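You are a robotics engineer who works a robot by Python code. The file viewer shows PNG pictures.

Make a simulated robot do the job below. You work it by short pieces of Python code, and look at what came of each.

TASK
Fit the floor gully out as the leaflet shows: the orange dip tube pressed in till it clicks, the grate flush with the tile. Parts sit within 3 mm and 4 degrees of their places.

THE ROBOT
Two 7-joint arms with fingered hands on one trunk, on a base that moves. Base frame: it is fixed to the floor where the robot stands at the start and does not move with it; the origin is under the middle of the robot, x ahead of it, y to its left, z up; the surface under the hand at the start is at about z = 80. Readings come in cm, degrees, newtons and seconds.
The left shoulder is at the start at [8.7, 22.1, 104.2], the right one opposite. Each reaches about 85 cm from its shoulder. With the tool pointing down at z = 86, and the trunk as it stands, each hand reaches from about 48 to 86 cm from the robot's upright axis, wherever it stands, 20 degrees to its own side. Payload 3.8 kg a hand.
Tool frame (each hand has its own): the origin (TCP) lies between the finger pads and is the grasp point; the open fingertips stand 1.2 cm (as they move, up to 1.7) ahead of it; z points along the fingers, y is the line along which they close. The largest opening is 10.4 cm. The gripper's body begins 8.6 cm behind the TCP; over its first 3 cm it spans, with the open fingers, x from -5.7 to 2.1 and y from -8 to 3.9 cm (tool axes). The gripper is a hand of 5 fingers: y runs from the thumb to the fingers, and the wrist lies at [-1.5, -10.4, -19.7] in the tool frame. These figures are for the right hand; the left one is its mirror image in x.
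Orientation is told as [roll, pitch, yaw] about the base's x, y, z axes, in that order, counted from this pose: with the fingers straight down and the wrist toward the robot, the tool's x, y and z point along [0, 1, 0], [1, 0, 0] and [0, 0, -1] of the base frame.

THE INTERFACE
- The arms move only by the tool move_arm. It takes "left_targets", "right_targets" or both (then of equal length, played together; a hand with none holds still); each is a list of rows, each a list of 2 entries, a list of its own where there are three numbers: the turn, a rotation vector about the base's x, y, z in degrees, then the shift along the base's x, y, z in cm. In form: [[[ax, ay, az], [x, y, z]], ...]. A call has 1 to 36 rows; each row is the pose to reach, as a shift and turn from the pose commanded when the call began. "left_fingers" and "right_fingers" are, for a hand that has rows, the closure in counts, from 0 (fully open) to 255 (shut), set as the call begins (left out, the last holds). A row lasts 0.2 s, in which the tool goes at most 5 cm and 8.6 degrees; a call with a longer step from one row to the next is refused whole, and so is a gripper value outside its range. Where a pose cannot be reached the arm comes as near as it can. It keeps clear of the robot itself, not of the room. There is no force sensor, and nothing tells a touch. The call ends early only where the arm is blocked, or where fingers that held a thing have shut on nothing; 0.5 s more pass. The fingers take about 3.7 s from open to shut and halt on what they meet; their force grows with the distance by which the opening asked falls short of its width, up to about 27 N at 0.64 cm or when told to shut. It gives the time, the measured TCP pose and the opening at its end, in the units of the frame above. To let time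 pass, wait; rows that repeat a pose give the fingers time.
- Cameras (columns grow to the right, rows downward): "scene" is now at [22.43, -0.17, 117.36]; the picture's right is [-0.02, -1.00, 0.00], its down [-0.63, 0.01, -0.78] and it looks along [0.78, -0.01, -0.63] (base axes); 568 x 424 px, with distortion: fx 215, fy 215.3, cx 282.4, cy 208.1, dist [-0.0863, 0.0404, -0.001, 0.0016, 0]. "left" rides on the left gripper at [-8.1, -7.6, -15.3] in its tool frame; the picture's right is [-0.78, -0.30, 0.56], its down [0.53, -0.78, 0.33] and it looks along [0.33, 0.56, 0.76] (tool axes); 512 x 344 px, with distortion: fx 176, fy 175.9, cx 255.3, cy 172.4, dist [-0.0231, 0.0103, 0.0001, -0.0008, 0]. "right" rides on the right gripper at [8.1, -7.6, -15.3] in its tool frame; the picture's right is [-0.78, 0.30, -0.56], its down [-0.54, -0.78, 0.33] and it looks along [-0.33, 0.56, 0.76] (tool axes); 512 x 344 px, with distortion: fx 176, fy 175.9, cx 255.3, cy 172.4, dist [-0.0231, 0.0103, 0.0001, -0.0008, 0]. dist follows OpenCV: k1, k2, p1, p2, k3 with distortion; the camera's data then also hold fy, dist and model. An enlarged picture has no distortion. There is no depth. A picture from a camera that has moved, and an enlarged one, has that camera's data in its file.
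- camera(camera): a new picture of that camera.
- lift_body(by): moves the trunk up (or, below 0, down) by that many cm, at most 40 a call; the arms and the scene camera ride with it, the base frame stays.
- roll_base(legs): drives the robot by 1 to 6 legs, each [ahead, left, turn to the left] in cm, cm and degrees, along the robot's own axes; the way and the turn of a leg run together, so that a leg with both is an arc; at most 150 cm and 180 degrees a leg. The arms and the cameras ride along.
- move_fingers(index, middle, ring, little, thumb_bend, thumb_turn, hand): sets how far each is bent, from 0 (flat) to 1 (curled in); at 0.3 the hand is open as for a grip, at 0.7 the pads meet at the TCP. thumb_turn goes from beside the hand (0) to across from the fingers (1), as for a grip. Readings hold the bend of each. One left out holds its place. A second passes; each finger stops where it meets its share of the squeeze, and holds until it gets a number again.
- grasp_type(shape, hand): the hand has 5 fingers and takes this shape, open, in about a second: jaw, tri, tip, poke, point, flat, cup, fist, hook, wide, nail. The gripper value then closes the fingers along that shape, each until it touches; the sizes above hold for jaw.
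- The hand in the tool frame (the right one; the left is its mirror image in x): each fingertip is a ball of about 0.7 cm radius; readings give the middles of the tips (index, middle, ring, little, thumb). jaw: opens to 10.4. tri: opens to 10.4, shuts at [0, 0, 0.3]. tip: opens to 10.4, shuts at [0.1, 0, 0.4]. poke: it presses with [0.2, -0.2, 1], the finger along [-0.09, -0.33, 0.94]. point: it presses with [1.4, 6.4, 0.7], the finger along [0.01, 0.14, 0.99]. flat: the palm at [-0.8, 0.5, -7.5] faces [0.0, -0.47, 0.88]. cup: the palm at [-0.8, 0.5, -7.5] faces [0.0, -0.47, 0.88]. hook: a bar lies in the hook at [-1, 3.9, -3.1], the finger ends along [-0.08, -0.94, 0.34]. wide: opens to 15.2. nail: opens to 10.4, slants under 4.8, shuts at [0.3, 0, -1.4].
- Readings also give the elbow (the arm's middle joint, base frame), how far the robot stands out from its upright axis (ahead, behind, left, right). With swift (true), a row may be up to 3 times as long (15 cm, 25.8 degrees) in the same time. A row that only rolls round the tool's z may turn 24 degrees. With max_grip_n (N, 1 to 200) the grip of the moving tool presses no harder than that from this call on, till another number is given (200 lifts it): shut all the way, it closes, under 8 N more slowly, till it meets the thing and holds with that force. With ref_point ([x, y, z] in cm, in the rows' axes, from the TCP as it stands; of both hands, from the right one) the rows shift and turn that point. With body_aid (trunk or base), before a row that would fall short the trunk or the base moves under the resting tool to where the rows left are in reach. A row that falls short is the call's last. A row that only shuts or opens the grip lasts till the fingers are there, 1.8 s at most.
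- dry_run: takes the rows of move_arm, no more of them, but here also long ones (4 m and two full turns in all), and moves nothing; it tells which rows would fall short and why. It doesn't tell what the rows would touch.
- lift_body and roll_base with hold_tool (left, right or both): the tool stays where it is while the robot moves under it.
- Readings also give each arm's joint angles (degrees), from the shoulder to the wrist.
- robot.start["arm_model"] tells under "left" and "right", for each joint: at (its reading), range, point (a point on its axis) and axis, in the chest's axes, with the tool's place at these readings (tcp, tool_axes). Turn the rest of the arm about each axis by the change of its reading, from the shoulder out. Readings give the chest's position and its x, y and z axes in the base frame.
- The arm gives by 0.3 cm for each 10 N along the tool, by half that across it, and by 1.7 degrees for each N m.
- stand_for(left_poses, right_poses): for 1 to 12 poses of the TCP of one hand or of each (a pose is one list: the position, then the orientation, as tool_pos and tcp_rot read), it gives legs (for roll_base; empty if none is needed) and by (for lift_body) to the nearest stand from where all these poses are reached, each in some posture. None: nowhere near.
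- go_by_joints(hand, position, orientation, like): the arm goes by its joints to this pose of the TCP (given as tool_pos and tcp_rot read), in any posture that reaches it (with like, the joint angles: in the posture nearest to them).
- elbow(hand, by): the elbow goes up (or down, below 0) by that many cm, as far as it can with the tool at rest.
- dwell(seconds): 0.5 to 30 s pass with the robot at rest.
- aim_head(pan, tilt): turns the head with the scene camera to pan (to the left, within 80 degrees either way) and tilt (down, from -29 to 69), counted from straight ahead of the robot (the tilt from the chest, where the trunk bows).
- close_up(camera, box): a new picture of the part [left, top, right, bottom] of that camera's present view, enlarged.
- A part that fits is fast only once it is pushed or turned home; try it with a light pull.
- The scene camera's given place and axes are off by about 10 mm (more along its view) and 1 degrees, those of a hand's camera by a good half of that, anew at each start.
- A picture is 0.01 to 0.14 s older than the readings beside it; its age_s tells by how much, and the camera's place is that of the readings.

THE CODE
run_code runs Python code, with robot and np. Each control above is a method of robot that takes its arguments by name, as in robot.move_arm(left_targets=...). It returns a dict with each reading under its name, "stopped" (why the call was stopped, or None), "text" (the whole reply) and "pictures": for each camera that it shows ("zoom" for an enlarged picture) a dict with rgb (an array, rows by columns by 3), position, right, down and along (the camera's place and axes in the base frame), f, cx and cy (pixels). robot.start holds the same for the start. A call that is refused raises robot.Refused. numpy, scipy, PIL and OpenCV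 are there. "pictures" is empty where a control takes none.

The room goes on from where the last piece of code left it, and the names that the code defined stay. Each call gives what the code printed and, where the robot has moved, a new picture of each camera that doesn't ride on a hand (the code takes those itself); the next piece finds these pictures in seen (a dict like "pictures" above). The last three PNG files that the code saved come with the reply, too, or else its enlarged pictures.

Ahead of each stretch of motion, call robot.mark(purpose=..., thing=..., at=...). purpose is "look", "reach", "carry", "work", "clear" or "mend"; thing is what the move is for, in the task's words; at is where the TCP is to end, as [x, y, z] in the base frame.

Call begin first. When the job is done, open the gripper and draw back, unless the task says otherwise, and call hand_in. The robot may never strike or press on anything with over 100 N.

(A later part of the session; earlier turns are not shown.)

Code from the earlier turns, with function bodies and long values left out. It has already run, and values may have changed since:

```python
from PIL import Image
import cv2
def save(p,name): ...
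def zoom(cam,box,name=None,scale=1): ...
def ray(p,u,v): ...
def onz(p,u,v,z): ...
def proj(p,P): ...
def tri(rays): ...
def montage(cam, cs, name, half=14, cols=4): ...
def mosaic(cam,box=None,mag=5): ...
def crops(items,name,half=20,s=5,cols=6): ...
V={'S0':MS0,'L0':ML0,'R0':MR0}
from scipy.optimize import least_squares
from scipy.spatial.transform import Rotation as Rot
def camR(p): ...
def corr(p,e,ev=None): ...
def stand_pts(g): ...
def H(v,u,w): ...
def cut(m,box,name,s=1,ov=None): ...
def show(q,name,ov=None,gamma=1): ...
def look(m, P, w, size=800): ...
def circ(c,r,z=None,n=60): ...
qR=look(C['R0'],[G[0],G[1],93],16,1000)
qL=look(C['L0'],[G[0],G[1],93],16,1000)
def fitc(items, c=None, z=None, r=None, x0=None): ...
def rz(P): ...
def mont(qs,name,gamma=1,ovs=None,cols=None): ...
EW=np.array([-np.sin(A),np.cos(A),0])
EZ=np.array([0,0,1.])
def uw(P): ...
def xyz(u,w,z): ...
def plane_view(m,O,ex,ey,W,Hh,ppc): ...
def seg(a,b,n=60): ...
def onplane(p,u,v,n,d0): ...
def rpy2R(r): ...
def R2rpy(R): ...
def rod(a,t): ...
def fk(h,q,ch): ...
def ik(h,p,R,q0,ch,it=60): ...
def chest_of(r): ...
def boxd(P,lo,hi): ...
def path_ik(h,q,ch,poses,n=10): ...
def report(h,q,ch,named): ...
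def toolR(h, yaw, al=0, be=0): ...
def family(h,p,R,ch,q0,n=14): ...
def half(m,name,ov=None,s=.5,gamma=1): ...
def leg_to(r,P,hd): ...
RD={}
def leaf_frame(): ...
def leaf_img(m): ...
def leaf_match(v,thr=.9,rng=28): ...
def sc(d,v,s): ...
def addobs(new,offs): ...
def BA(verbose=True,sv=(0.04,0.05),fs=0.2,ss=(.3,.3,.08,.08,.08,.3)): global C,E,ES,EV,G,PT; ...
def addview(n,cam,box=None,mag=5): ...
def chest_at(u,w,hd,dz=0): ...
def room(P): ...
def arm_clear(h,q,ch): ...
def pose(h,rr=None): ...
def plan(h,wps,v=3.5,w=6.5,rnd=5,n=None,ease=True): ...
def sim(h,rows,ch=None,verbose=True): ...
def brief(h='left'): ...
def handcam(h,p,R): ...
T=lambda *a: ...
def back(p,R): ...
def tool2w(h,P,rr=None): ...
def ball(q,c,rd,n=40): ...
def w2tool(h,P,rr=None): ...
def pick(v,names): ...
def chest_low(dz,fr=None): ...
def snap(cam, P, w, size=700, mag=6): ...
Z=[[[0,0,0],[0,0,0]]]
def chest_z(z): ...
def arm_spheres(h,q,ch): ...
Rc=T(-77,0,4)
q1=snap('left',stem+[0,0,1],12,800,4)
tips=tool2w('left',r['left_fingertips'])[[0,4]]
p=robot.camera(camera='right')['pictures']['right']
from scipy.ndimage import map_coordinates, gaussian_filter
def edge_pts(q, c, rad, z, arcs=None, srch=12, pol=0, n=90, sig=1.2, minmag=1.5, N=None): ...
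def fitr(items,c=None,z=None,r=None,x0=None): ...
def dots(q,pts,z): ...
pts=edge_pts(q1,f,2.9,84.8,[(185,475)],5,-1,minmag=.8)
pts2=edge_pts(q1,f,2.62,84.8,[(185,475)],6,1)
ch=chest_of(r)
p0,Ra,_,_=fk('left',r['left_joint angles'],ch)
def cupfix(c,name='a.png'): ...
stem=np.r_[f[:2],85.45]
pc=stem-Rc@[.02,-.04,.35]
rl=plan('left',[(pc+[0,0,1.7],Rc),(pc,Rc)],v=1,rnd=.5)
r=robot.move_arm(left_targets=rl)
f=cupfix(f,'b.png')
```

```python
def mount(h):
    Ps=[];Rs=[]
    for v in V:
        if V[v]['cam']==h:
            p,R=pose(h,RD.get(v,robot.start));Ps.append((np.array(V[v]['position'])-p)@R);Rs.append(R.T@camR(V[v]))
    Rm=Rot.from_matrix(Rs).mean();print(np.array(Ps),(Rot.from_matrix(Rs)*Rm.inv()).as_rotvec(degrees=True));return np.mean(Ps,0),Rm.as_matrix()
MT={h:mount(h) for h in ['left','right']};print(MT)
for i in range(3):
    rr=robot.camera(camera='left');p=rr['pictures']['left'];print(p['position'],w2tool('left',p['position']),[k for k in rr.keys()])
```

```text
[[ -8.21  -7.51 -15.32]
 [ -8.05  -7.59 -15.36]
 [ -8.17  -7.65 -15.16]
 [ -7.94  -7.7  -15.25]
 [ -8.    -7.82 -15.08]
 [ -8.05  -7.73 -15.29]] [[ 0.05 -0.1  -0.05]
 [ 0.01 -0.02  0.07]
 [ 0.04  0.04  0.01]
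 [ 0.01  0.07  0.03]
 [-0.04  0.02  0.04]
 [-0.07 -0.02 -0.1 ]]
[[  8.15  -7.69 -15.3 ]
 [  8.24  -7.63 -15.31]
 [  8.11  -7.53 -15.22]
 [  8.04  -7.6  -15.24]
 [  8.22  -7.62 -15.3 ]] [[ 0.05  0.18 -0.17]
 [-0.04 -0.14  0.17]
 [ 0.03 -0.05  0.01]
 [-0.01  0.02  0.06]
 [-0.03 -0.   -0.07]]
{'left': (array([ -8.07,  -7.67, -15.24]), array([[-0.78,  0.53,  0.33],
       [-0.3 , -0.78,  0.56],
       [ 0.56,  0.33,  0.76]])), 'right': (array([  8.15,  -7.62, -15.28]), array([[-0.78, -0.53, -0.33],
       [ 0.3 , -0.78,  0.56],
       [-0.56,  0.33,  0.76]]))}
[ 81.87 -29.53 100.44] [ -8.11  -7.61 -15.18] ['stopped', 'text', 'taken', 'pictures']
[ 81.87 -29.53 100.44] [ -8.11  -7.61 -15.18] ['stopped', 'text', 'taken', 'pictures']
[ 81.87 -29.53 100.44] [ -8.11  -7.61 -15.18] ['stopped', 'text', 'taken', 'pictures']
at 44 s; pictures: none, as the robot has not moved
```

```python
MT['left']=(np.array([-8.1,-7.63,-15.28]),MT['left'][1]);MT['right']=(np.array([8.1,-7.63,-15.28]),MT['right'][1])
def fixcam(m,cam):
    if cam in MT:
        p,R=pose(cam);m=dict(m);Rm=R@MT[cam][1];m.update(position=p+R@MT[cam][0],right=Rm[:,0],down=Rm[:,1],along=Rm[:,2])
    return corr(m,E[cam])
def snap(cam,P,w,size=700,mag=6):
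    c=fixcam(robot.camera(camera=cam)['pictures'][cam],cam);uv=proj(c,ball(c,np.array(P,float),w*.62))
    W,Hh=(568,424) if cam=='scene' else (512,344)
    box=[max(0,uv[:,0].min()),max(0,uv[:,1].min()),min(W,uv[:,0].max()),min(Hh,uv[:,1].max())]
    m=fixcam(mosaic(cam,box,mag),cam);q=look(m,P,w,size);q['raw']=m;return q
q=snap('left',np.r_[f[:2],85.5],8,1000,6)
f=fitr([(q,edge_pts(q,f,2.6,84.8,[(215,395),(75,130)],20,1,sig=2,minmag=.6))],z=84.8,r=2.6)
f=fitr([(q,edge_pts(q,f,2.6,84.8,[(215,395),(75,130)],8,1,sig=2,minmag=.6))],r=2.6,x0=84.8);print(f,w2tool('left',f[:3]+[0,0,1.25]),w2tool('left',f[:3]+[0,0,.7]))
tips=tool2w('left',r['left_fingertips'])[[0,4]];show(q,'a.png',[circ(f,2.6),circ(f,.69,f[2]+1.25,12),np.vstack([ball(q,c,.7) for c in tips])],.7);
```

```text
[ 92.32 -35.04  84.88   2.6    0.    56.  ] [-0.2   0.14 -0.3 ] [-0.24  0.15  0.25]
at 44 s; pictures: a.png
```

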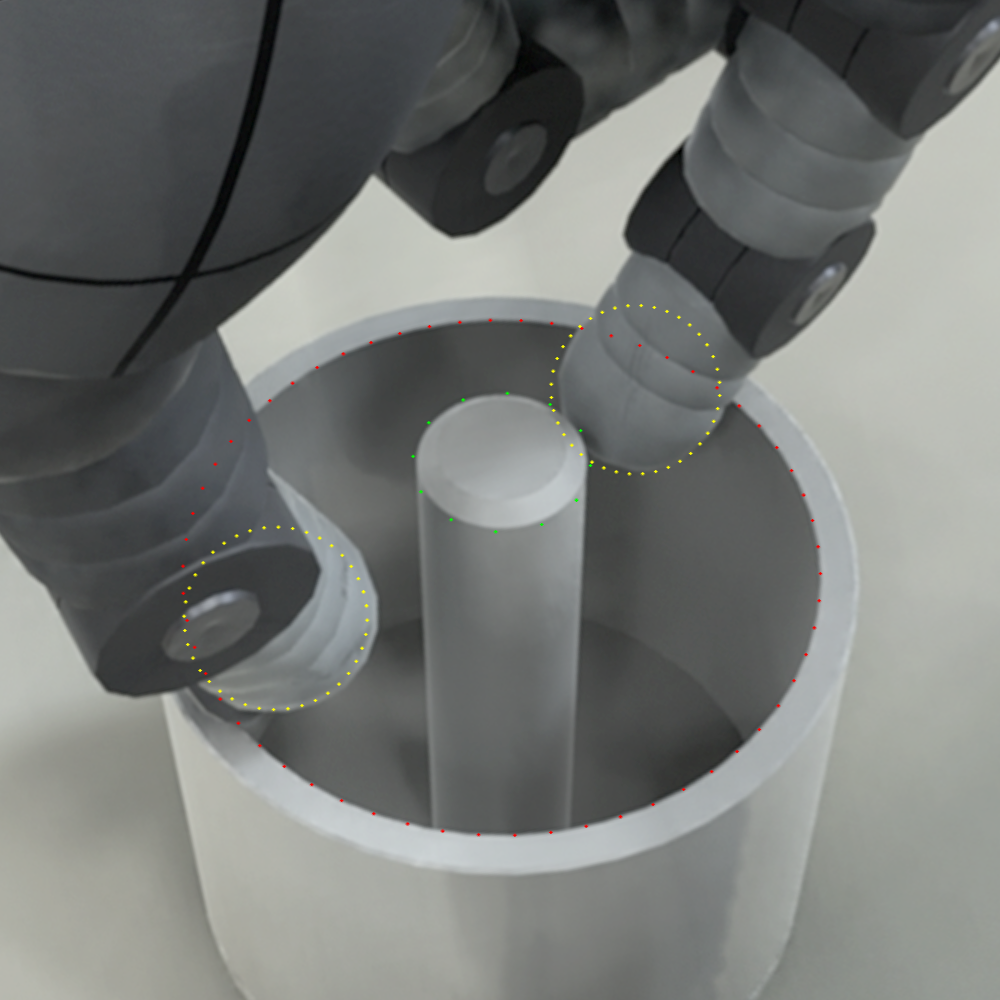

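```python
p0,Ra=pose('left');d=Ra@[-.2,.12,0];d[2]=-.05
r=robot.move_arm(left_targets=[[[0,0,0],d.tolist()]])
r=robot.move_arm(left_targets=Z,left_fingers=255,max_grip_n=4);brief()
def cuptool(c,z,name='a.png'):
    q=snap('left',np.r_[c[:2],z+.5],9,900,5);arcs=[(215,395),(75,130)]
    f=fitr([(q,edge_pts(q,c,2.6,z,arcs,20,1,sig=2,minmag=.6))],z=z,r=2.6)
    f=fitr([(q,edge_pts(q,f,2.6,z,arcs,8,1,sig=2,minmag=.6))],r=2.6,x0=z);print(f,w2tool('left',f[:3]+[0,0,1.25]))
    tips=tool2w('left',r['left_fingertips'])[[0,4]];show(q,name,[circ(f,2.6),circ(f,.69,f[2]+1.25,12),np.vstack([ball(q,c,.7) for c in tips]),circ(f,2.85,f[2]-4.75)],.7);return f
f=cuptool(f,84.85)
```

```text
t 45.5 stopped None pos [92.41, -34.94, 85.75] rot [4.1, 0.2, -77.0] open 1.07 
 q [84.9, -7.4, -107.5, 37.3, 127.9, -46.0, -61.2] elbow [ 57.59 -26.23 115.31] {'shelf': 36.5, 'wall': 5.2, 'table': 10.7, 'stand': 12.2, 'leaf': 1.8} 
 bend [0.66, 0.95, 0.98, 0.99, 0.65, 1.0] tips [[-0.14, 1.06, 0.41], [0.85, -0.22, -5.09], [2.53, -0.67, -5.94], [3.53, -0.74, -6.58], [-0.04, -1.27, 0.24]] chest [34.12, -31.47, 121.07]
[ 92.42 -34.93  84.85   2.6    0.    56.  ] [ 0.04 -0.01 -0.35]
at 46 s; pictures: scene, a.png
```

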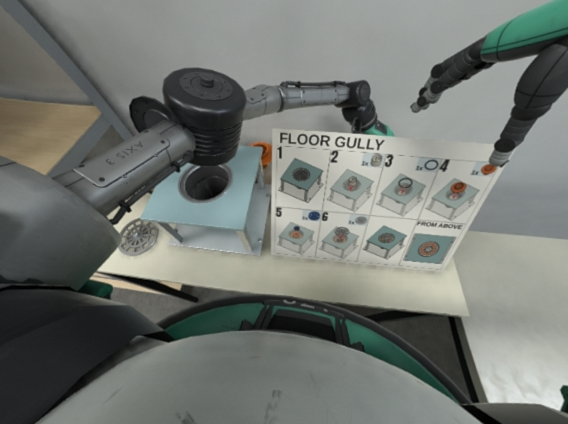

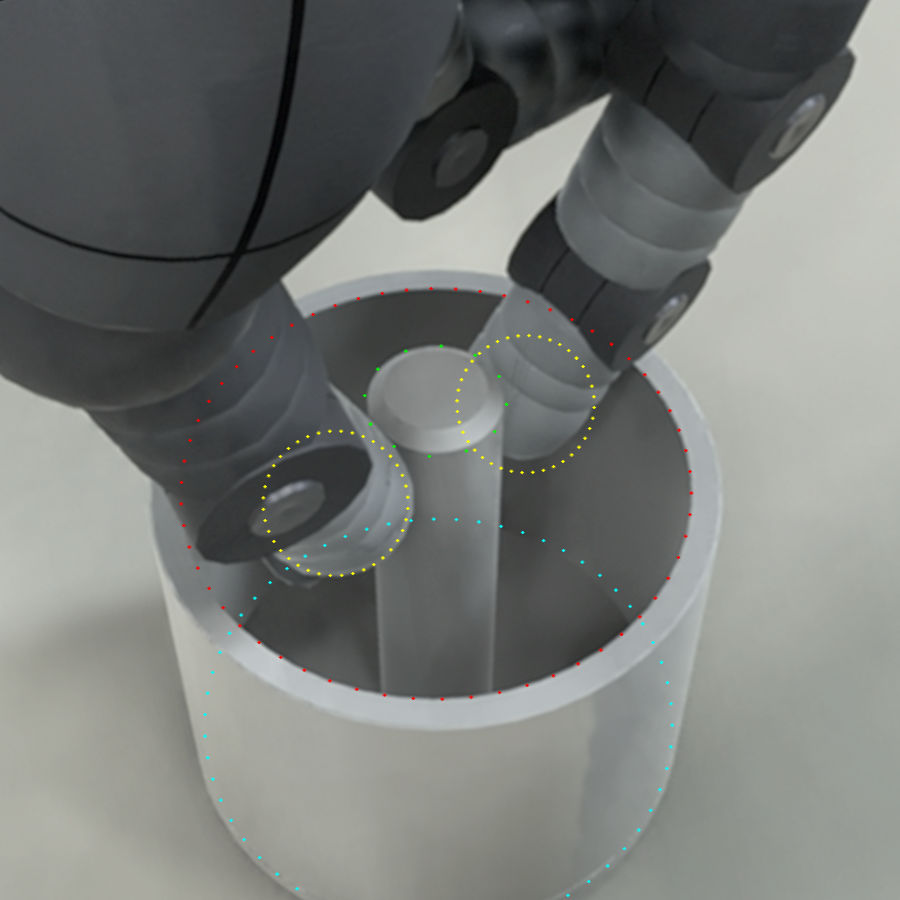

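```python
gc=G[:2].copy()
for yaw in [-65,-50,-35]:
    wps=[(xyz(80,-58.3,88.5),T(-78,0,4)),(xyz(80.5,-40,102.5),T(-75,0,4)),(xyz(75,-25,104),T((yaw-75)/2,0,4)),(np.r_[gc,102.5],T(yaw,0,4))]
    rl=plan('left',wps,v=2.6,w=5,rnd=[2,5,6]);q=sim('left',rl);print(uw(fk('left',q,chest_of(r))[2][3]));report('left',q,chest_of(r),[('in',np.r_[gc,91.3],T(yaw,0,4))])
    print(robot.dry_run(left_targets=rl)['text'][:200])
```

```text
left 24 rows; err 0.0 [ 121.   93. -113.  129.  114.  -63.  -46.] {'shelf': 6.4, 'wall': 4.3, 'table': 11.5, 'stand': 11.8, 'leaf': 1.9}
[ 33.67  11.32 120.28]
  l in err 0.0 [ 111.   90. -124.  126.  107.  -47.  -54.] elbow [ 35.  11. 120.] {'shelf': 7.3, 'stand': 0.6}
every row is in reach
left fingertips at the last pose, as now bent (base frame): [[65.0, -1.7, 102.1], [64.9, -0.1, 107.6], [66.2, 0.9, 108.6], [67.1, 1.4, 109.3], [64.1, 0.6, 102.3]]
left 24 rows; err 0.0 [ 126.   97. -117.  135.  102.  -60.  -27.] {'shelf': 6.5, 'wall': 4.3, 'table': 11.5, 'stand': 11.8, 'leaf': 1.9}
[ 31.84  11.46 119.06]
  l in err 0.0 [ 116.   94. -130.  132.   91.  -42.  -32.] elbow [ 33.  11. 119.] {'stand': 0.6}
every row is in reach
left fingertips at the last pose, as now bent (base frame): [[65.2, -1.5, 102.1], [64.8, 0.0, 107.6], [65.7, 1.3, 108.6], [66.4, 2.0, 109.3], [63.8, 0.4, 102.3]]
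left 24 rows; err 0.0 [ 132.  100. -122.  140.   89.  -60.   -6.] {'shelf': 6.6, 'wall': 4.3, 'table': 11.5, 'stand': 11.8, 'leaf': 1.9}
[ 30.82  11.41 117.88]
  l in err 0.0 [ 121.   98. -136.  137.   72.  -42.   -5.] elbow [ 31.  11. 118.] {'stand': 0.6}
every row is in reach
left fingertips at the last pose, as now bent (base frame): [[65.5, -1.3, 102.1], [64.6, 0.0, 107.6], [65.2, 1.5, 108.6], [65.7, 2.4, 109.3], [63.5, 0.1, 102.3]]
at 46 s; pictures: scene
```

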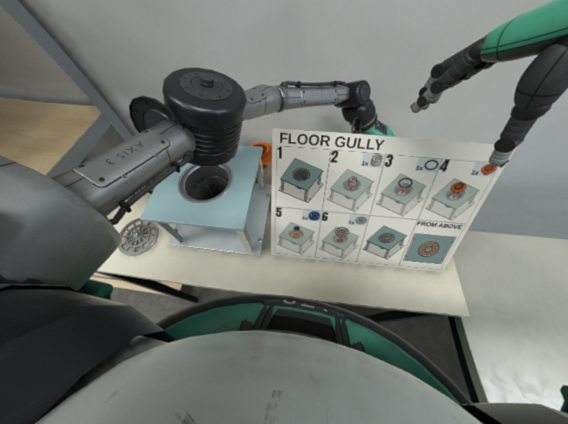

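```python
yaw=-52;Rg=T(yaw,0,4)
robot.mark(purpose='carry',thing='pale trap cup',at=[gc[0],gc[1],91.3])
wps=[(xyz(80,-58.3,88.5),T(-78,0,4)),(xyz(80.5,-40,102.5),T(-75,0,4)),(xyz(75,-25,104),T((yaw-75)/2,0,4)),(np.r_[gc,102.5],Rg)]
rl=plan('left',wps,v=2.6,w=5,rnd=[2,5,6])
r=robot.move_arm(left_targets=rl);brief()
def views(P,w,size=600,cams=('left','scene','right'),mags=(4,6,6)): return [snap(c,P,w,size,m) for c,m in zip(cams,mags)]
qs=views(np.r_[gc,98],17,650);st_=tool2w('left',[.04,-.01,-.35])[0]
mont(qs,'a.png',.8,[circ(gc,6.2,G[2]),circ(st_,2.9,st_[2]-1.25,30),circ(st_,2.85,st_[2]-6,30)])
```

```text
t 50.8 stopped None pos [64.57, -0.61, 102.51] rot [4.1, -0.2, -52.0] open 1.19 
 q [107.4, 96.1, -99.3, 134.2, 105.3, -58.6, -29.9] elbow [ 32.12  11.62 120.41] {'shelf': 8.9, 'wall': 22.8, 'table': 27.4, 'stand': 11.8, 'leaf': 12.3} 
 bend [0.67, 0.98, 0.99, 1.0, 0.65, 1.0] tips [[-0.14, 1.06, 0.41], [0.86, -0.3, -5.44], [2.45, -0.59, -6.21], [3.59, -0.62, -6.68], [-0.04, -1.27, 0.24]] chest [34.13, -31.45, 121.05]
at 51 s; pictures: scene, a.png
```

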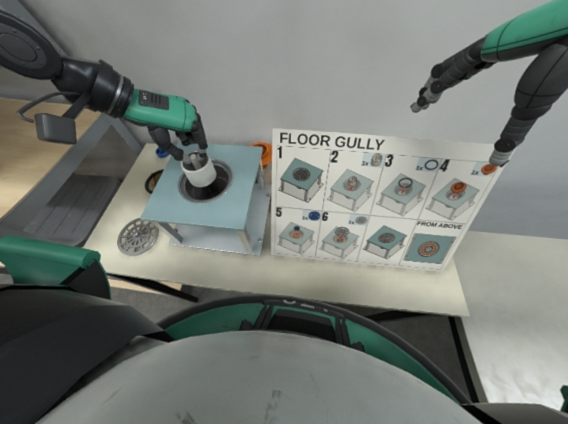

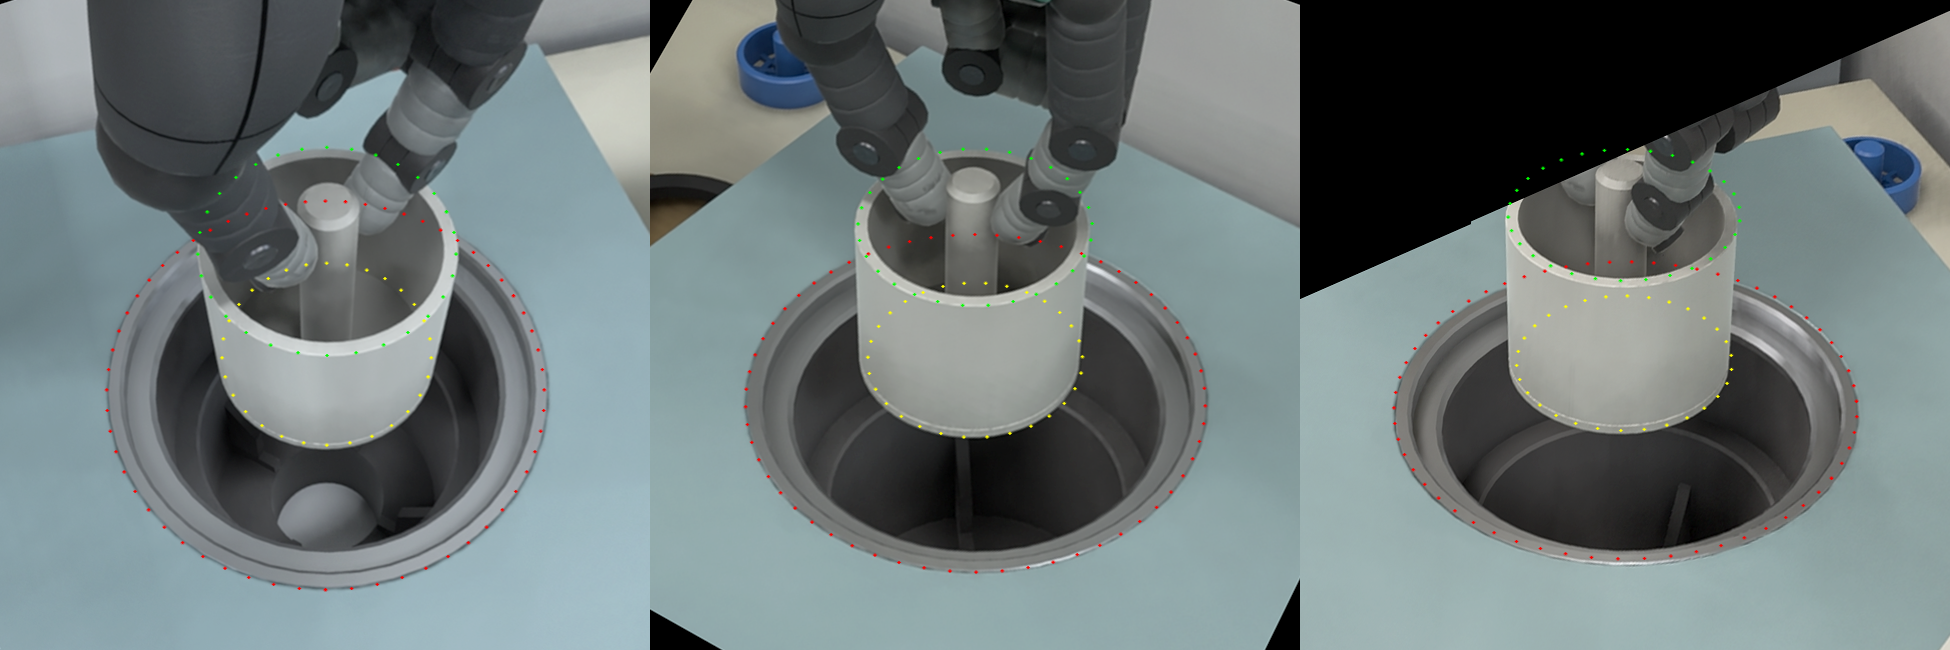

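```python
g0=np.array([64.96,-.29,0]);rt=tri([ray(qR,697,497),ray(qL,501,490)])[0];dd=rt-g0;dd[2]=0;nn=np.cross(dd,EZ)
for a in [(631,620),(599,635)]:
    P=onplane(qR,*a,nn,nn@g0);print('seat',np.hypot(*(P-g0)[:2]),(P[2]-95.49)*1.006)
def gfit(q,arcs=None):
    f=fitr([(q,edge_pts(q,gc,6.2,G[2],arcs,8,0))],z=G[2]);return f
for q in qs: print(gfit(q,[(140,400)]))
print(st_)
p0,Ra=pose('left');off=np.r_[gc-st_[:2],0]
rl=plan('left',[(p0+off-[0,0,2],Rg),(np.r_[(p0+off)[:2],93.6],Rg)],v=2,rnd=1)
r=robot.move_arm(left_targets=rl);brief()
qs=views(np.r_[gc,95],15,650);st_=tool2w('left',[.04,-.01,-.35])[0]
mont(qs,'a.png',.7,[circ(gc,6.2,G[2]),circ(st_,2.9,st_[2]-1.25,30)])
```

```text
seat 2.9833175301868957 -10.05799572161748
seat 2.2389161769333525 -9.898865936184638
[64.51 -0.53 95.58  6.11  0.02 61.  ]
[64.64 -0.57 95.58  6.25  0.01 70.  ]
[64.6  -0.79 95.58  6.21  0.01 64.  ]
[ 64.57  -0.59 102.86]
t 52.6 stopped None pos [64.59, -0.56, 93.38] rot [3.8, -0.1, -51.8] open 1.19 
 q [96.6, 94.3, -106.7, 132.2, 96.4, -44.9, -34.1] elbow [ 32.99  11.64 120.15] {'shelf': 8.4, 'wall': 22.8, 'table': 18.4, 'stand': 2.8, 'leaf': 11.3} 
 bend [0.67, 0.98, 0.99, 1.0, 0.65, 1.0] tips [[-0.14, 1.06, 0.41], [0.86, -0.3, -5.44], [2.45, -0.59, -6.21], [3.59, -0.62, -6.68], [-0.04, -1.27, 0.24]] chest [34.12, -31.45, 121.05]
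at 53 s; pictures: scene, a.png
```

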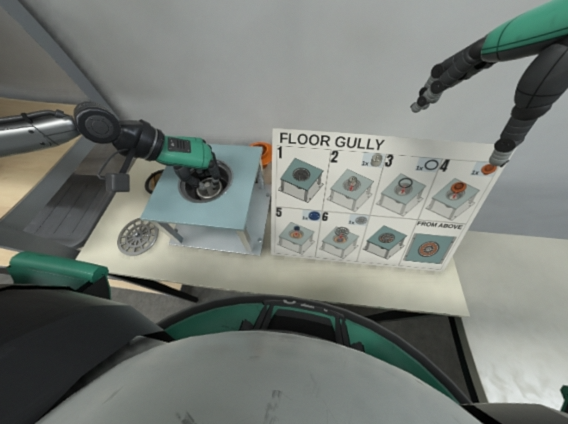

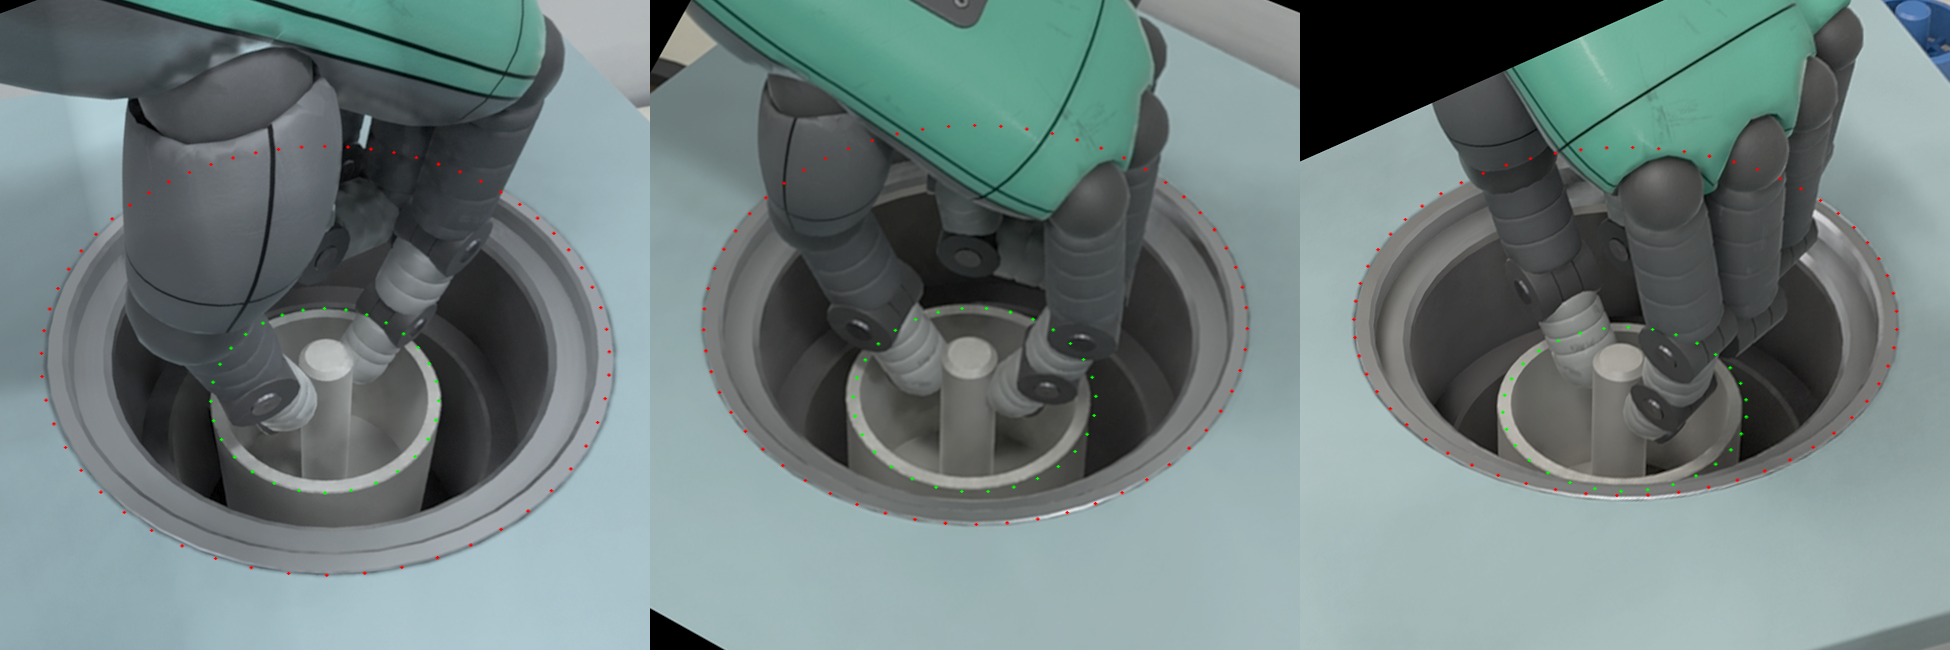

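```python
def lateral(qs,d_px):
    # horizontal offset from sideways pixel offsets in several views
    A_=np.array([q['right'][:2] for q in qs]);b=np.array(d_px)
    x=np.linalg.lstsq(A_,b,rcond=None)[0];return x,A_@x-b
d=[]
for q in qs:
    a=gfit(q,[(150,390)]);b=fitr([(q,edge_pts(q,st_,2.9,st_[2]-1.2,[(160,220),(320,375)],10,0)+edge_pts(q,st_,2.9,st_[2]-1.2,[(80,110)],10,-1))],z=st_[2]-1.2)
    d.append((b[:2]-a[:2])@q['right'][:2]);print(a,b,q['right'])
x,e=lateral(qs,d);print(d,x,e)
x=np.clip(x,-.2,.2)
p0,Ra=pose('left')
rl=plan('left',[(p0+[-x[0],-x[1],-.25],Ra),(p0+[-x[0],-x[1],-2.2],Ra)],v=.7,rnd=.1)
r=robot.move_arm(left_targets=rl);brief()
qs=views(np.r_[gc,94],15,650);st_=tool2w('left',[.04,-.01,-.35])[0]
mont(qs,'a.png',.7,[circ(gc,6.2,G[2]),circ(st_,2.9,st_[2]-1.25,30),circ(gc,.69,91.58,10)])
```

```text
[64.6  -0.69 95.58  6.2   0.01 59.  ] [64.51 -0.56 92.53  2.9   0.01 39.  ] [-0. -1.  0.]
[64.62 -0.56 95.58  6.26  0.01 64.  ] [64.51 -0.41 92.53  2.92  0.01 39.  ] [ 0.81 -0.59  0.  ]
[64.61 -0.69 95.58  6.23  0.01 66.  ] [64.48 -0.45 92.53  2.91  0.01 33.  ] [ 1.   -0.08  0.  ]
[np.float64(-0.12513690826834636), np.float64(-0.17795091724469345), np.float64(-0.14798843606882658)] [-0.14  0.12] [ 0. -0.  0.]
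t 54.3 stopped None pos [64.73, -0.73, 91.31] rot [4.0, -0.1, -52.0] open 1.19 
 q [94.1, 92.6, -108.4, 130.9, 94.2, -41.3, -34.1] elbow [ 33.88  11.29 119.98] {'shelf': 8.0, 'wall': 22.7, 'table': 16.2, 'stand': 0.6, 'leaf': 11.1} 
 bend [0.67, 0.98, 0.99, 1.0, 0.65, 1.0] tips [[-0.14, 1.06, 0.41], [0.86, -0.3, -5.44], [2.45, -0.59, -6.21], [3.59, -0.62, -6.68], [-0.04, -1.27, 0.24]] chest [34.12, -31.45, 121.05]
at 54 s; pictures: scene, a.png
```

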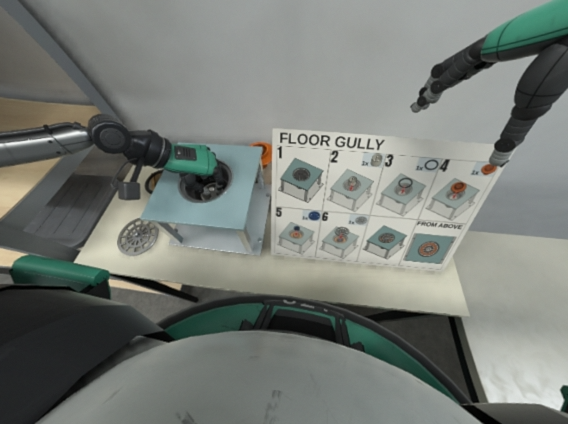

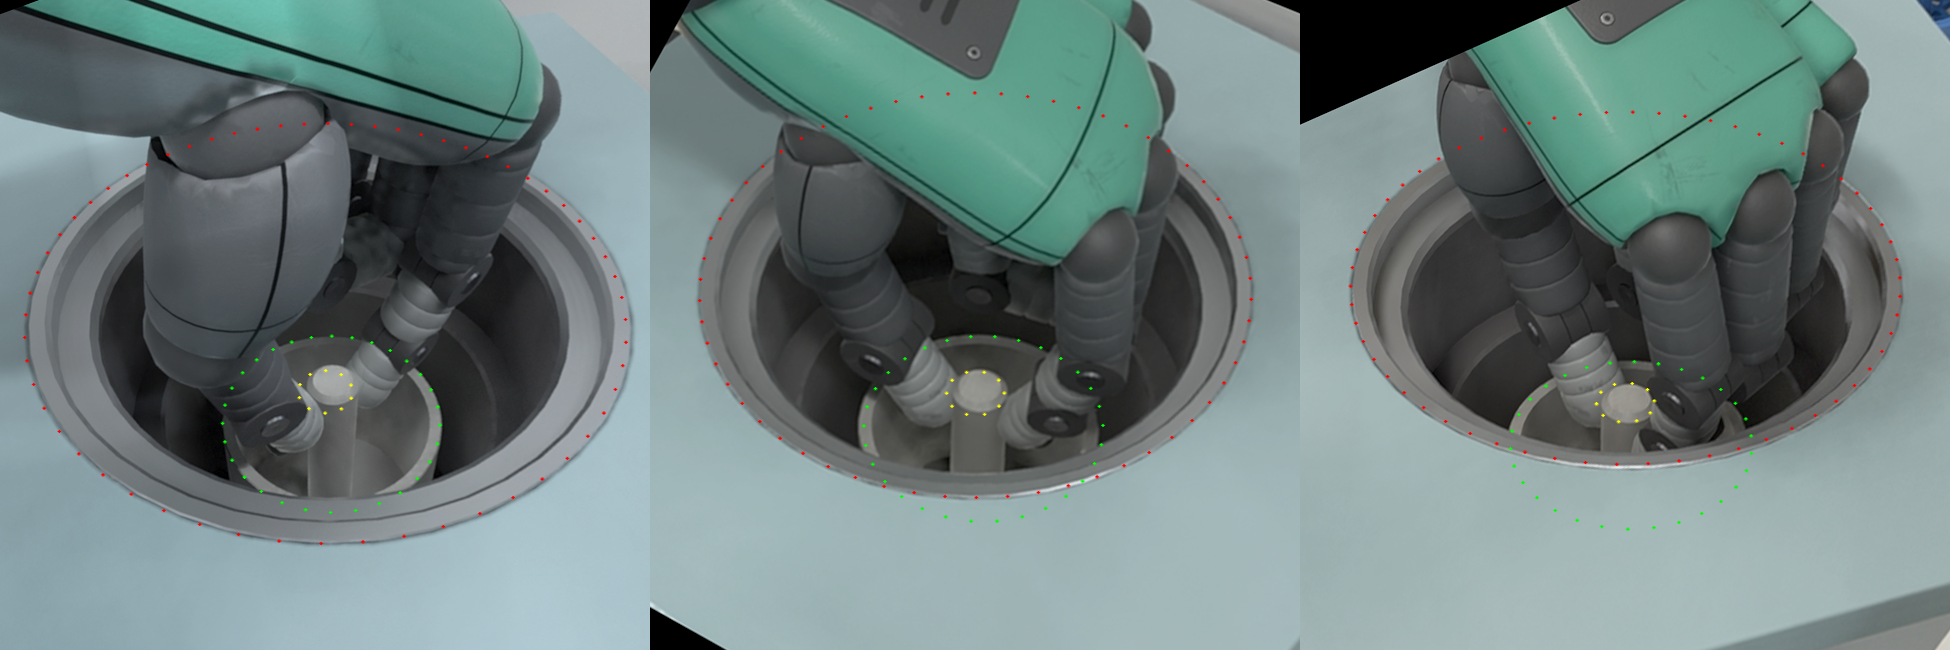

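```python
p0,Ra=pose('left')
robot.mark(purpose='clear',thing='pale trap cup',at=[p0[0],p0[1],100])
rl=Z*2+plan('left',[(np.r_[p0[:2],100.5],Ra)],v=2.4)
r=robot.move_arm(left_targets=rl,left_fingers=208);brief()
qs=views(np.r_[gc,93],14,650)
mont(qs,'a.png',.7,[circ(gc,6.2,G[2]),circ(gc,2.9,90.33,30),circ(gc,.69,91.55,10)])
qr=[look(C[v],[66.6,23.6,81],13,600) for v in ['S0','L0','L3']]
ring=np.array([66.55,23.55,81.45])
f=fitr([(q,edge_pts(q,ring,3.88,81.45,[(190,350)],12,-1)) for q in qr],x0=81.4);print('inner near edge',f)
f2=fitr([(q,edge_pts(q,ring,4.85,81.4,[(-5,185)],12,1)) for q in qr],x0=81.4);print('outer far',f2)
f3=fitr([(q,edge_pts(q,f,3.88,80.85,[(30,150)],7,-1)) for q in qr],c=f[:2],r=f[3],x0=81);print('inner far bottom',f3)
mont(qr,'b.png',.6,[circ(f,f[3]),circ(f2,f2[3]),circ(f3,f3[3])])
```

```text
t 56.9 stopped None pos [64.82, -0.76, 100.54] rot [4.0, -0.1, -52.0] open 2.03 
 q [100.6, 95.7, -96.6, 134.0, 103.5, -55.2, -30.9] elbow [ 32.12  11.45 120.25] {'shelf': 8.8, 'wall': 22.6, 'table': 25.5, 'stand': 9.9, 'leaf': 11.8} 
 bend [0.62, 0.93, 0.95, 0.96, 0.62, 1.0] tips [[0.03, 1.66, 0.43], [0.79, -0.42, -4.75], [2.52, -0.72, -5.48], [3.64, -0.8, -6.18], [0.03, -1.71, 0.23]] chest [34.12, -31.46, 121.05]
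inner near edge [ 66.6   23.6   81.58   3.91   0.01 111.  ]
outer far [ 66.57  23.59  81.49   4.87   0.01 145.  ]
inner far bottom [66.6  23.6  81.    3.91  0.02 47.  ]
at 57 s; pictures: scene, a.png, b.png
```

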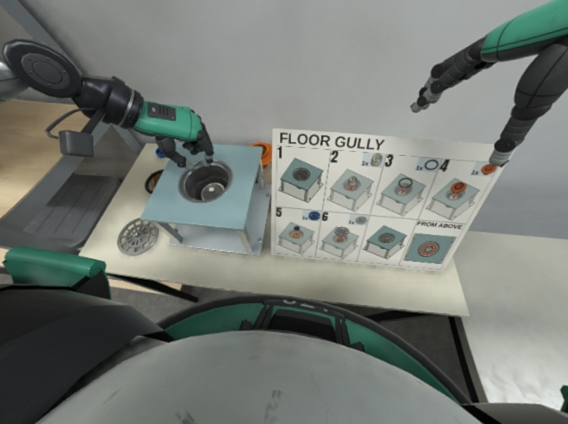

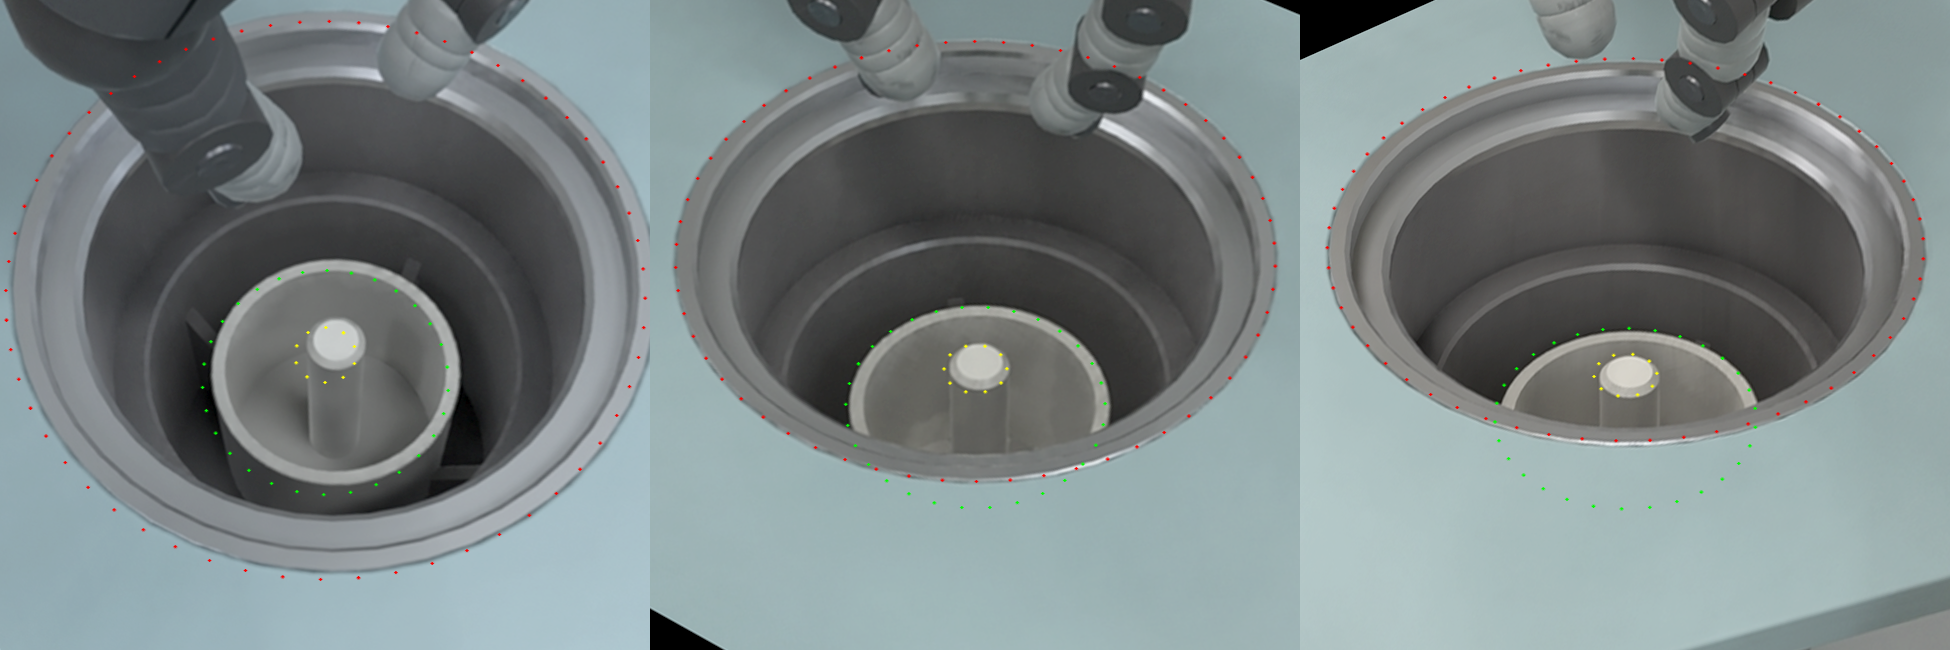

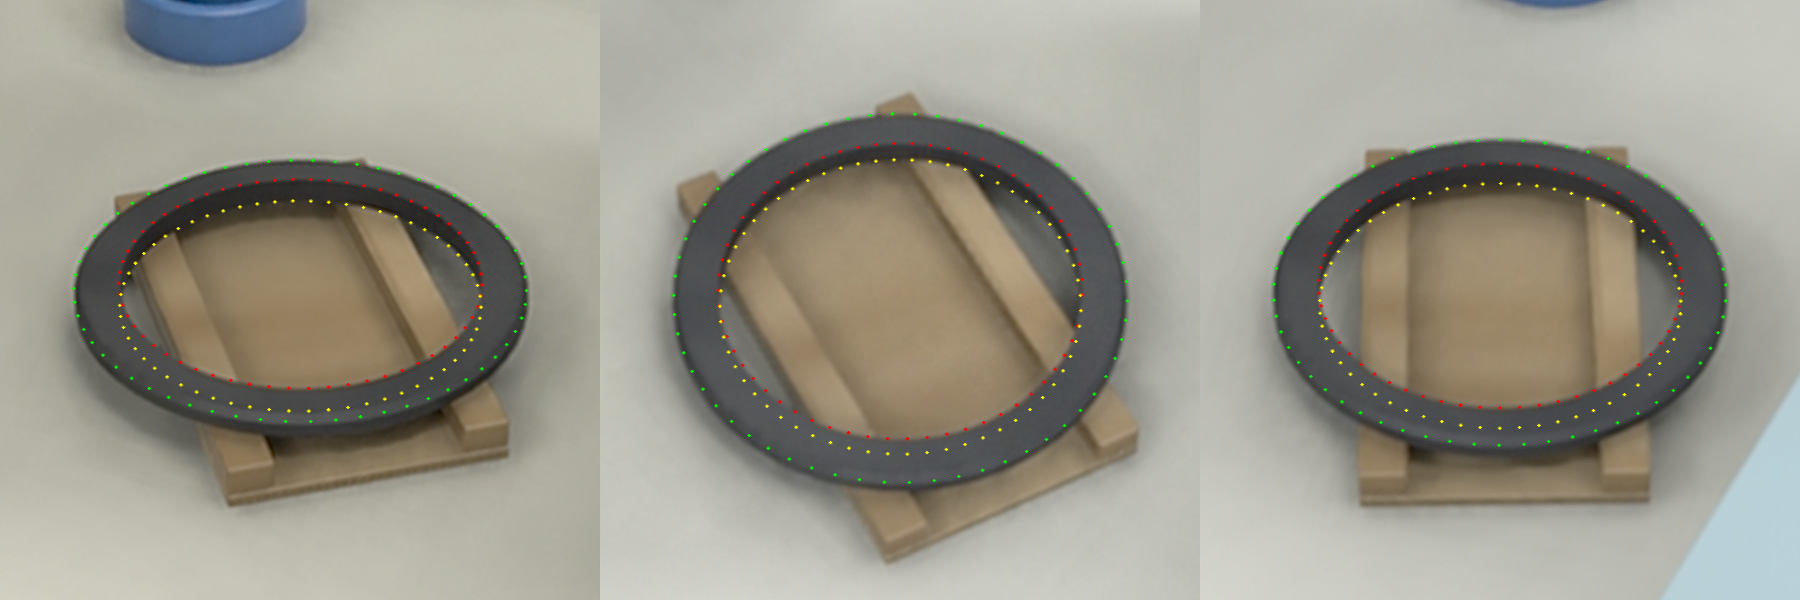

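```python
def profile(m,h='left',rr=None,x=0,ppc=70,gamma=.6):
    p,R=pose(h,rr);img=plane_view(m,p+R@[x,-7.5,-6],R[:,1],R[:,2],15,8.5,ppc);img=np.ascontiguousarray((255*(img/255.)**gamma).astype(np.uint8))
    for y in range(-7,8):
        for z in range(-6,3):
            c=(int((y+7.5)*ppc),int((z+6)*ppc));cv2.circle(img,c,1 if y%5 and z else 2,(255,0,0),-1)
    for t in np.array((rr or r)[h+'_fingertips'])[[0,4]]: cv2.circle(img,(int((t[1]+7.5)*ppc),int((t[2]+6)*ppc)),3,(0,255,0),-1)
    return img
q=snap('scene',tool2w('left',[0,0,-2])[0],15)
Image.fromarray(np.vstack([profile(C['S6'],rr=RD['S6']),profile(q['raw'])])).save('a.png')
print(w2tool('left',C['S6']['position'],RD['S6']),w2tool('left',q['position']))
for yaw,be in [(25,-4),(30,-6)]:
  Rr=T(yaw,0,be);pr=np.array([66.59,23.6,81.5])
  rl=plan('left',[(np.r_[pr[:2]-2*EW[:2],100],T(yaw-10,0,be)),(pr+[0,0,4],Rr)],v=3.5,w=7.5,rnd=8);q=sim('left',rl);report('left',q,chest_of(r),[('ring',pr,Rr)]);print(robot.dry_run(left_targets=rl)['text'][:300])
```

```text
[-43.37   2.86 -29.78] [-30.95   9.19 -34.24]
left 15 rows; err 0.0 [  89.   98. -112.  108.   57.  -31.   45.] {'shelf': 9.2, 'wall': 15.5, 'table': 10.2, 'stand': 4.7, 'leaf': 12.5}
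  l ring err 0.0 [  87.   93. -116.  104.   49.  -25.   53.] elbow [ 33.  11. 119.] {'table': 6.2, 'stand': 1.7}
every row is in reach
left fingertips at the last pose, as now bent (base frame): [[68.0, 24.3, 85.1], [65.7, 24.5, 90.3], [64.7, 26.0, 90.8], [64.1, 27.0, 91.5], [65.0, 22.9, 85.2]]
left 16 rows; err 0.0 [  90.   98. -112.  109.   54.  -32.   53.] {'shelf': 9.1, 'wall': 15.7, 'table': 10.1, 'stand': 4.9, 'leaf': 12.5}
  l ring err 0.0 [  87.   93. -117.  105.   45.  -26.   62.] elbow [ 33.  11. 119.] {'table': 6.1, 'stand': 1.8}
every row is in reach
left fingertips at the last pose, as now bent (base frame): [[67.9, 24.4, 85.1], [65.5, 24.6, 90.2], [64.4, 26.0, 90.7], [63.7, 26.9, 91.3], [65.1, 22.8, 85.2]]
at 57 s; pictures: scene, a.png
```

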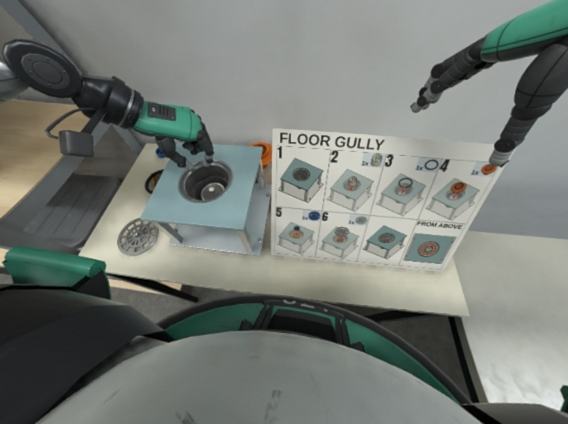

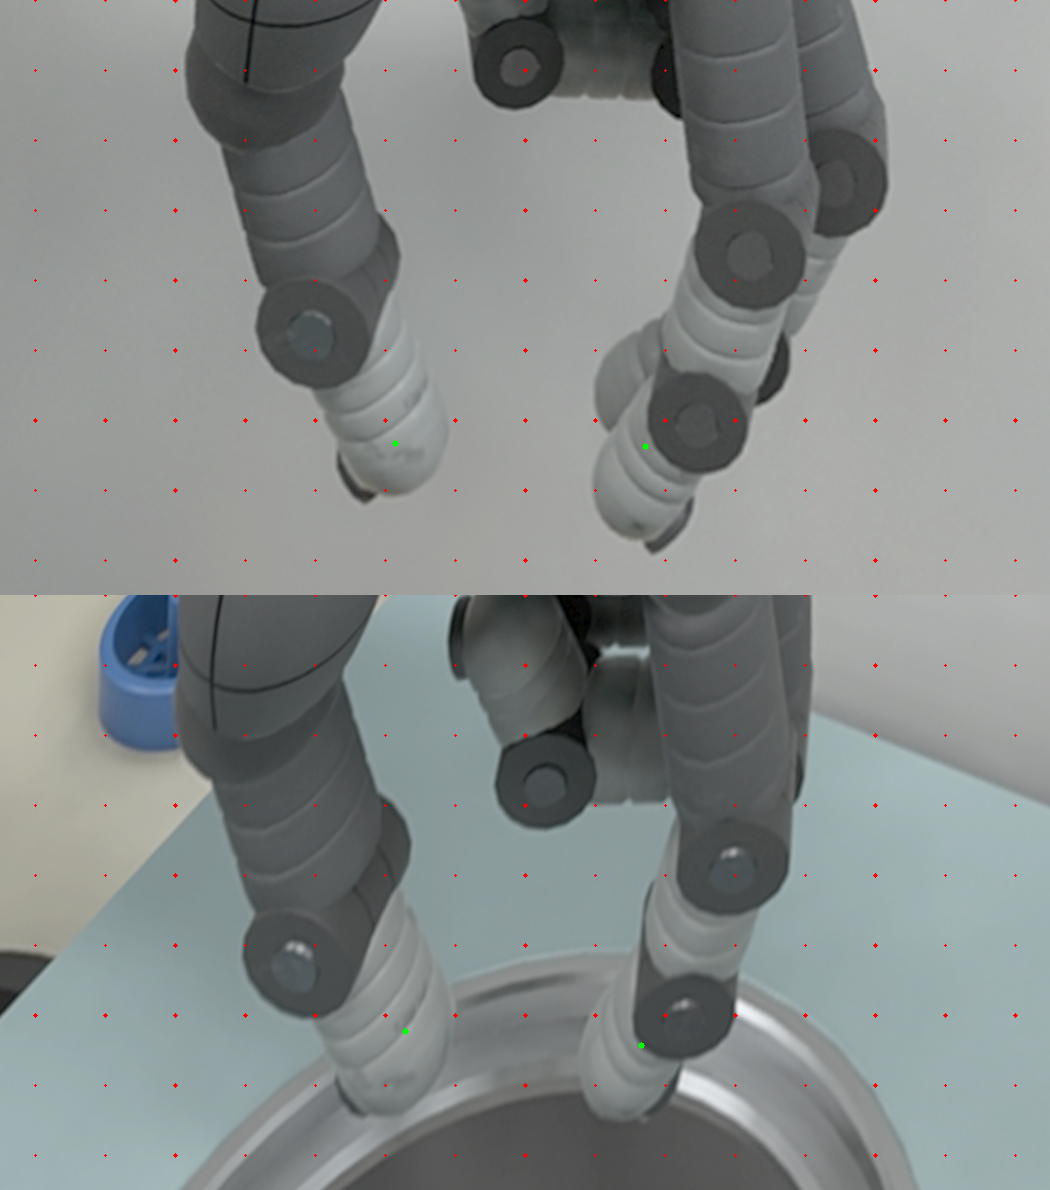

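```python
yaw,be=28,-4;Rr=T(yaw,0,be);pr=np.array([66.59,23.6,81.7])
robot.mark(purpose='reach',thing='black sealing ring',at=pr.tolist())
rl=plan('left',[(np.r_[pr[:2]-1*EW[:2],100],T(yaw-12,0,be)),(pr+[0,0,3.5],Rr)],v=3.5,w=7.5,rnd=8);q=sim('left',rl)
p0,_=pose('left');print([uw(p0+np.array(x[1])).round(1).tolist() for x in rl])
r=robot.move_arm(left_targets=rl,left_fingers=157);brief()
q1=snap('left',pr+[0,0,1],14,900,4);tips=tool2w('left',r['left_fingertips'])[[0,4]]
show(q1,'a.png',[circ(pr,3.9,81.58),circ(pr,4.87,81.49),tips],.6);
```

```text
left 15 rows; err 0.0 [  89.   97. -112.  109.   53.  -33.   52.] {'shelf': 9.2, 'wall': 15.5, 'table': 9.9, 'stand': 4.3, 'leaf': 12.6}
[[62.5, -17.5, 100.5], [63.1, -15.9, 100.5], [64.0, -13.6, 100.4], [64.8, -11.3, 100.4], [65.7, -8.9, 100.3], [66.6, -6.6, 100.3], [67.5, -4.2, 100.2], [68.4, -1.9, 100.1], [69.3, 0.4, 99.9], [70.0, 2.5, 98.4], [70.4, 3.8, 95.4], [70.5, 4.2, 92.0], [70.5, 4.5, 88.6], [70.5, 4.6, 86.3], [70.5, 4.7, 85.2]]
t 60.6 stopped None pos [66.46, 23.56, 85.33] rot [-3.9, 0.3, 27.7] open 4.05 
 q [91.1, 97.5, -114.0, 109.1, 53.2, -32.7, 50.6] elbow [ 30.98  11.65 119.79] {'shelf': 9.7, 'wall': 15.9, 'table': 9.9, 'stand': 4.4, 'leaf': 26.7} 
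 bend [0.55, 0.93, 0.95, 0.96, 0.53, 1.0] tips [[0.04, 2.7, 0.37], [0.79, -0.39, -4.76], [2.38, -0.59, -5.43], [3.64, -0.8, -6.18], [0.01, -2.8, 0.27]] chest [34.1, -31.46, 121.11]
at 61 s; pictures: scene, a.png
```

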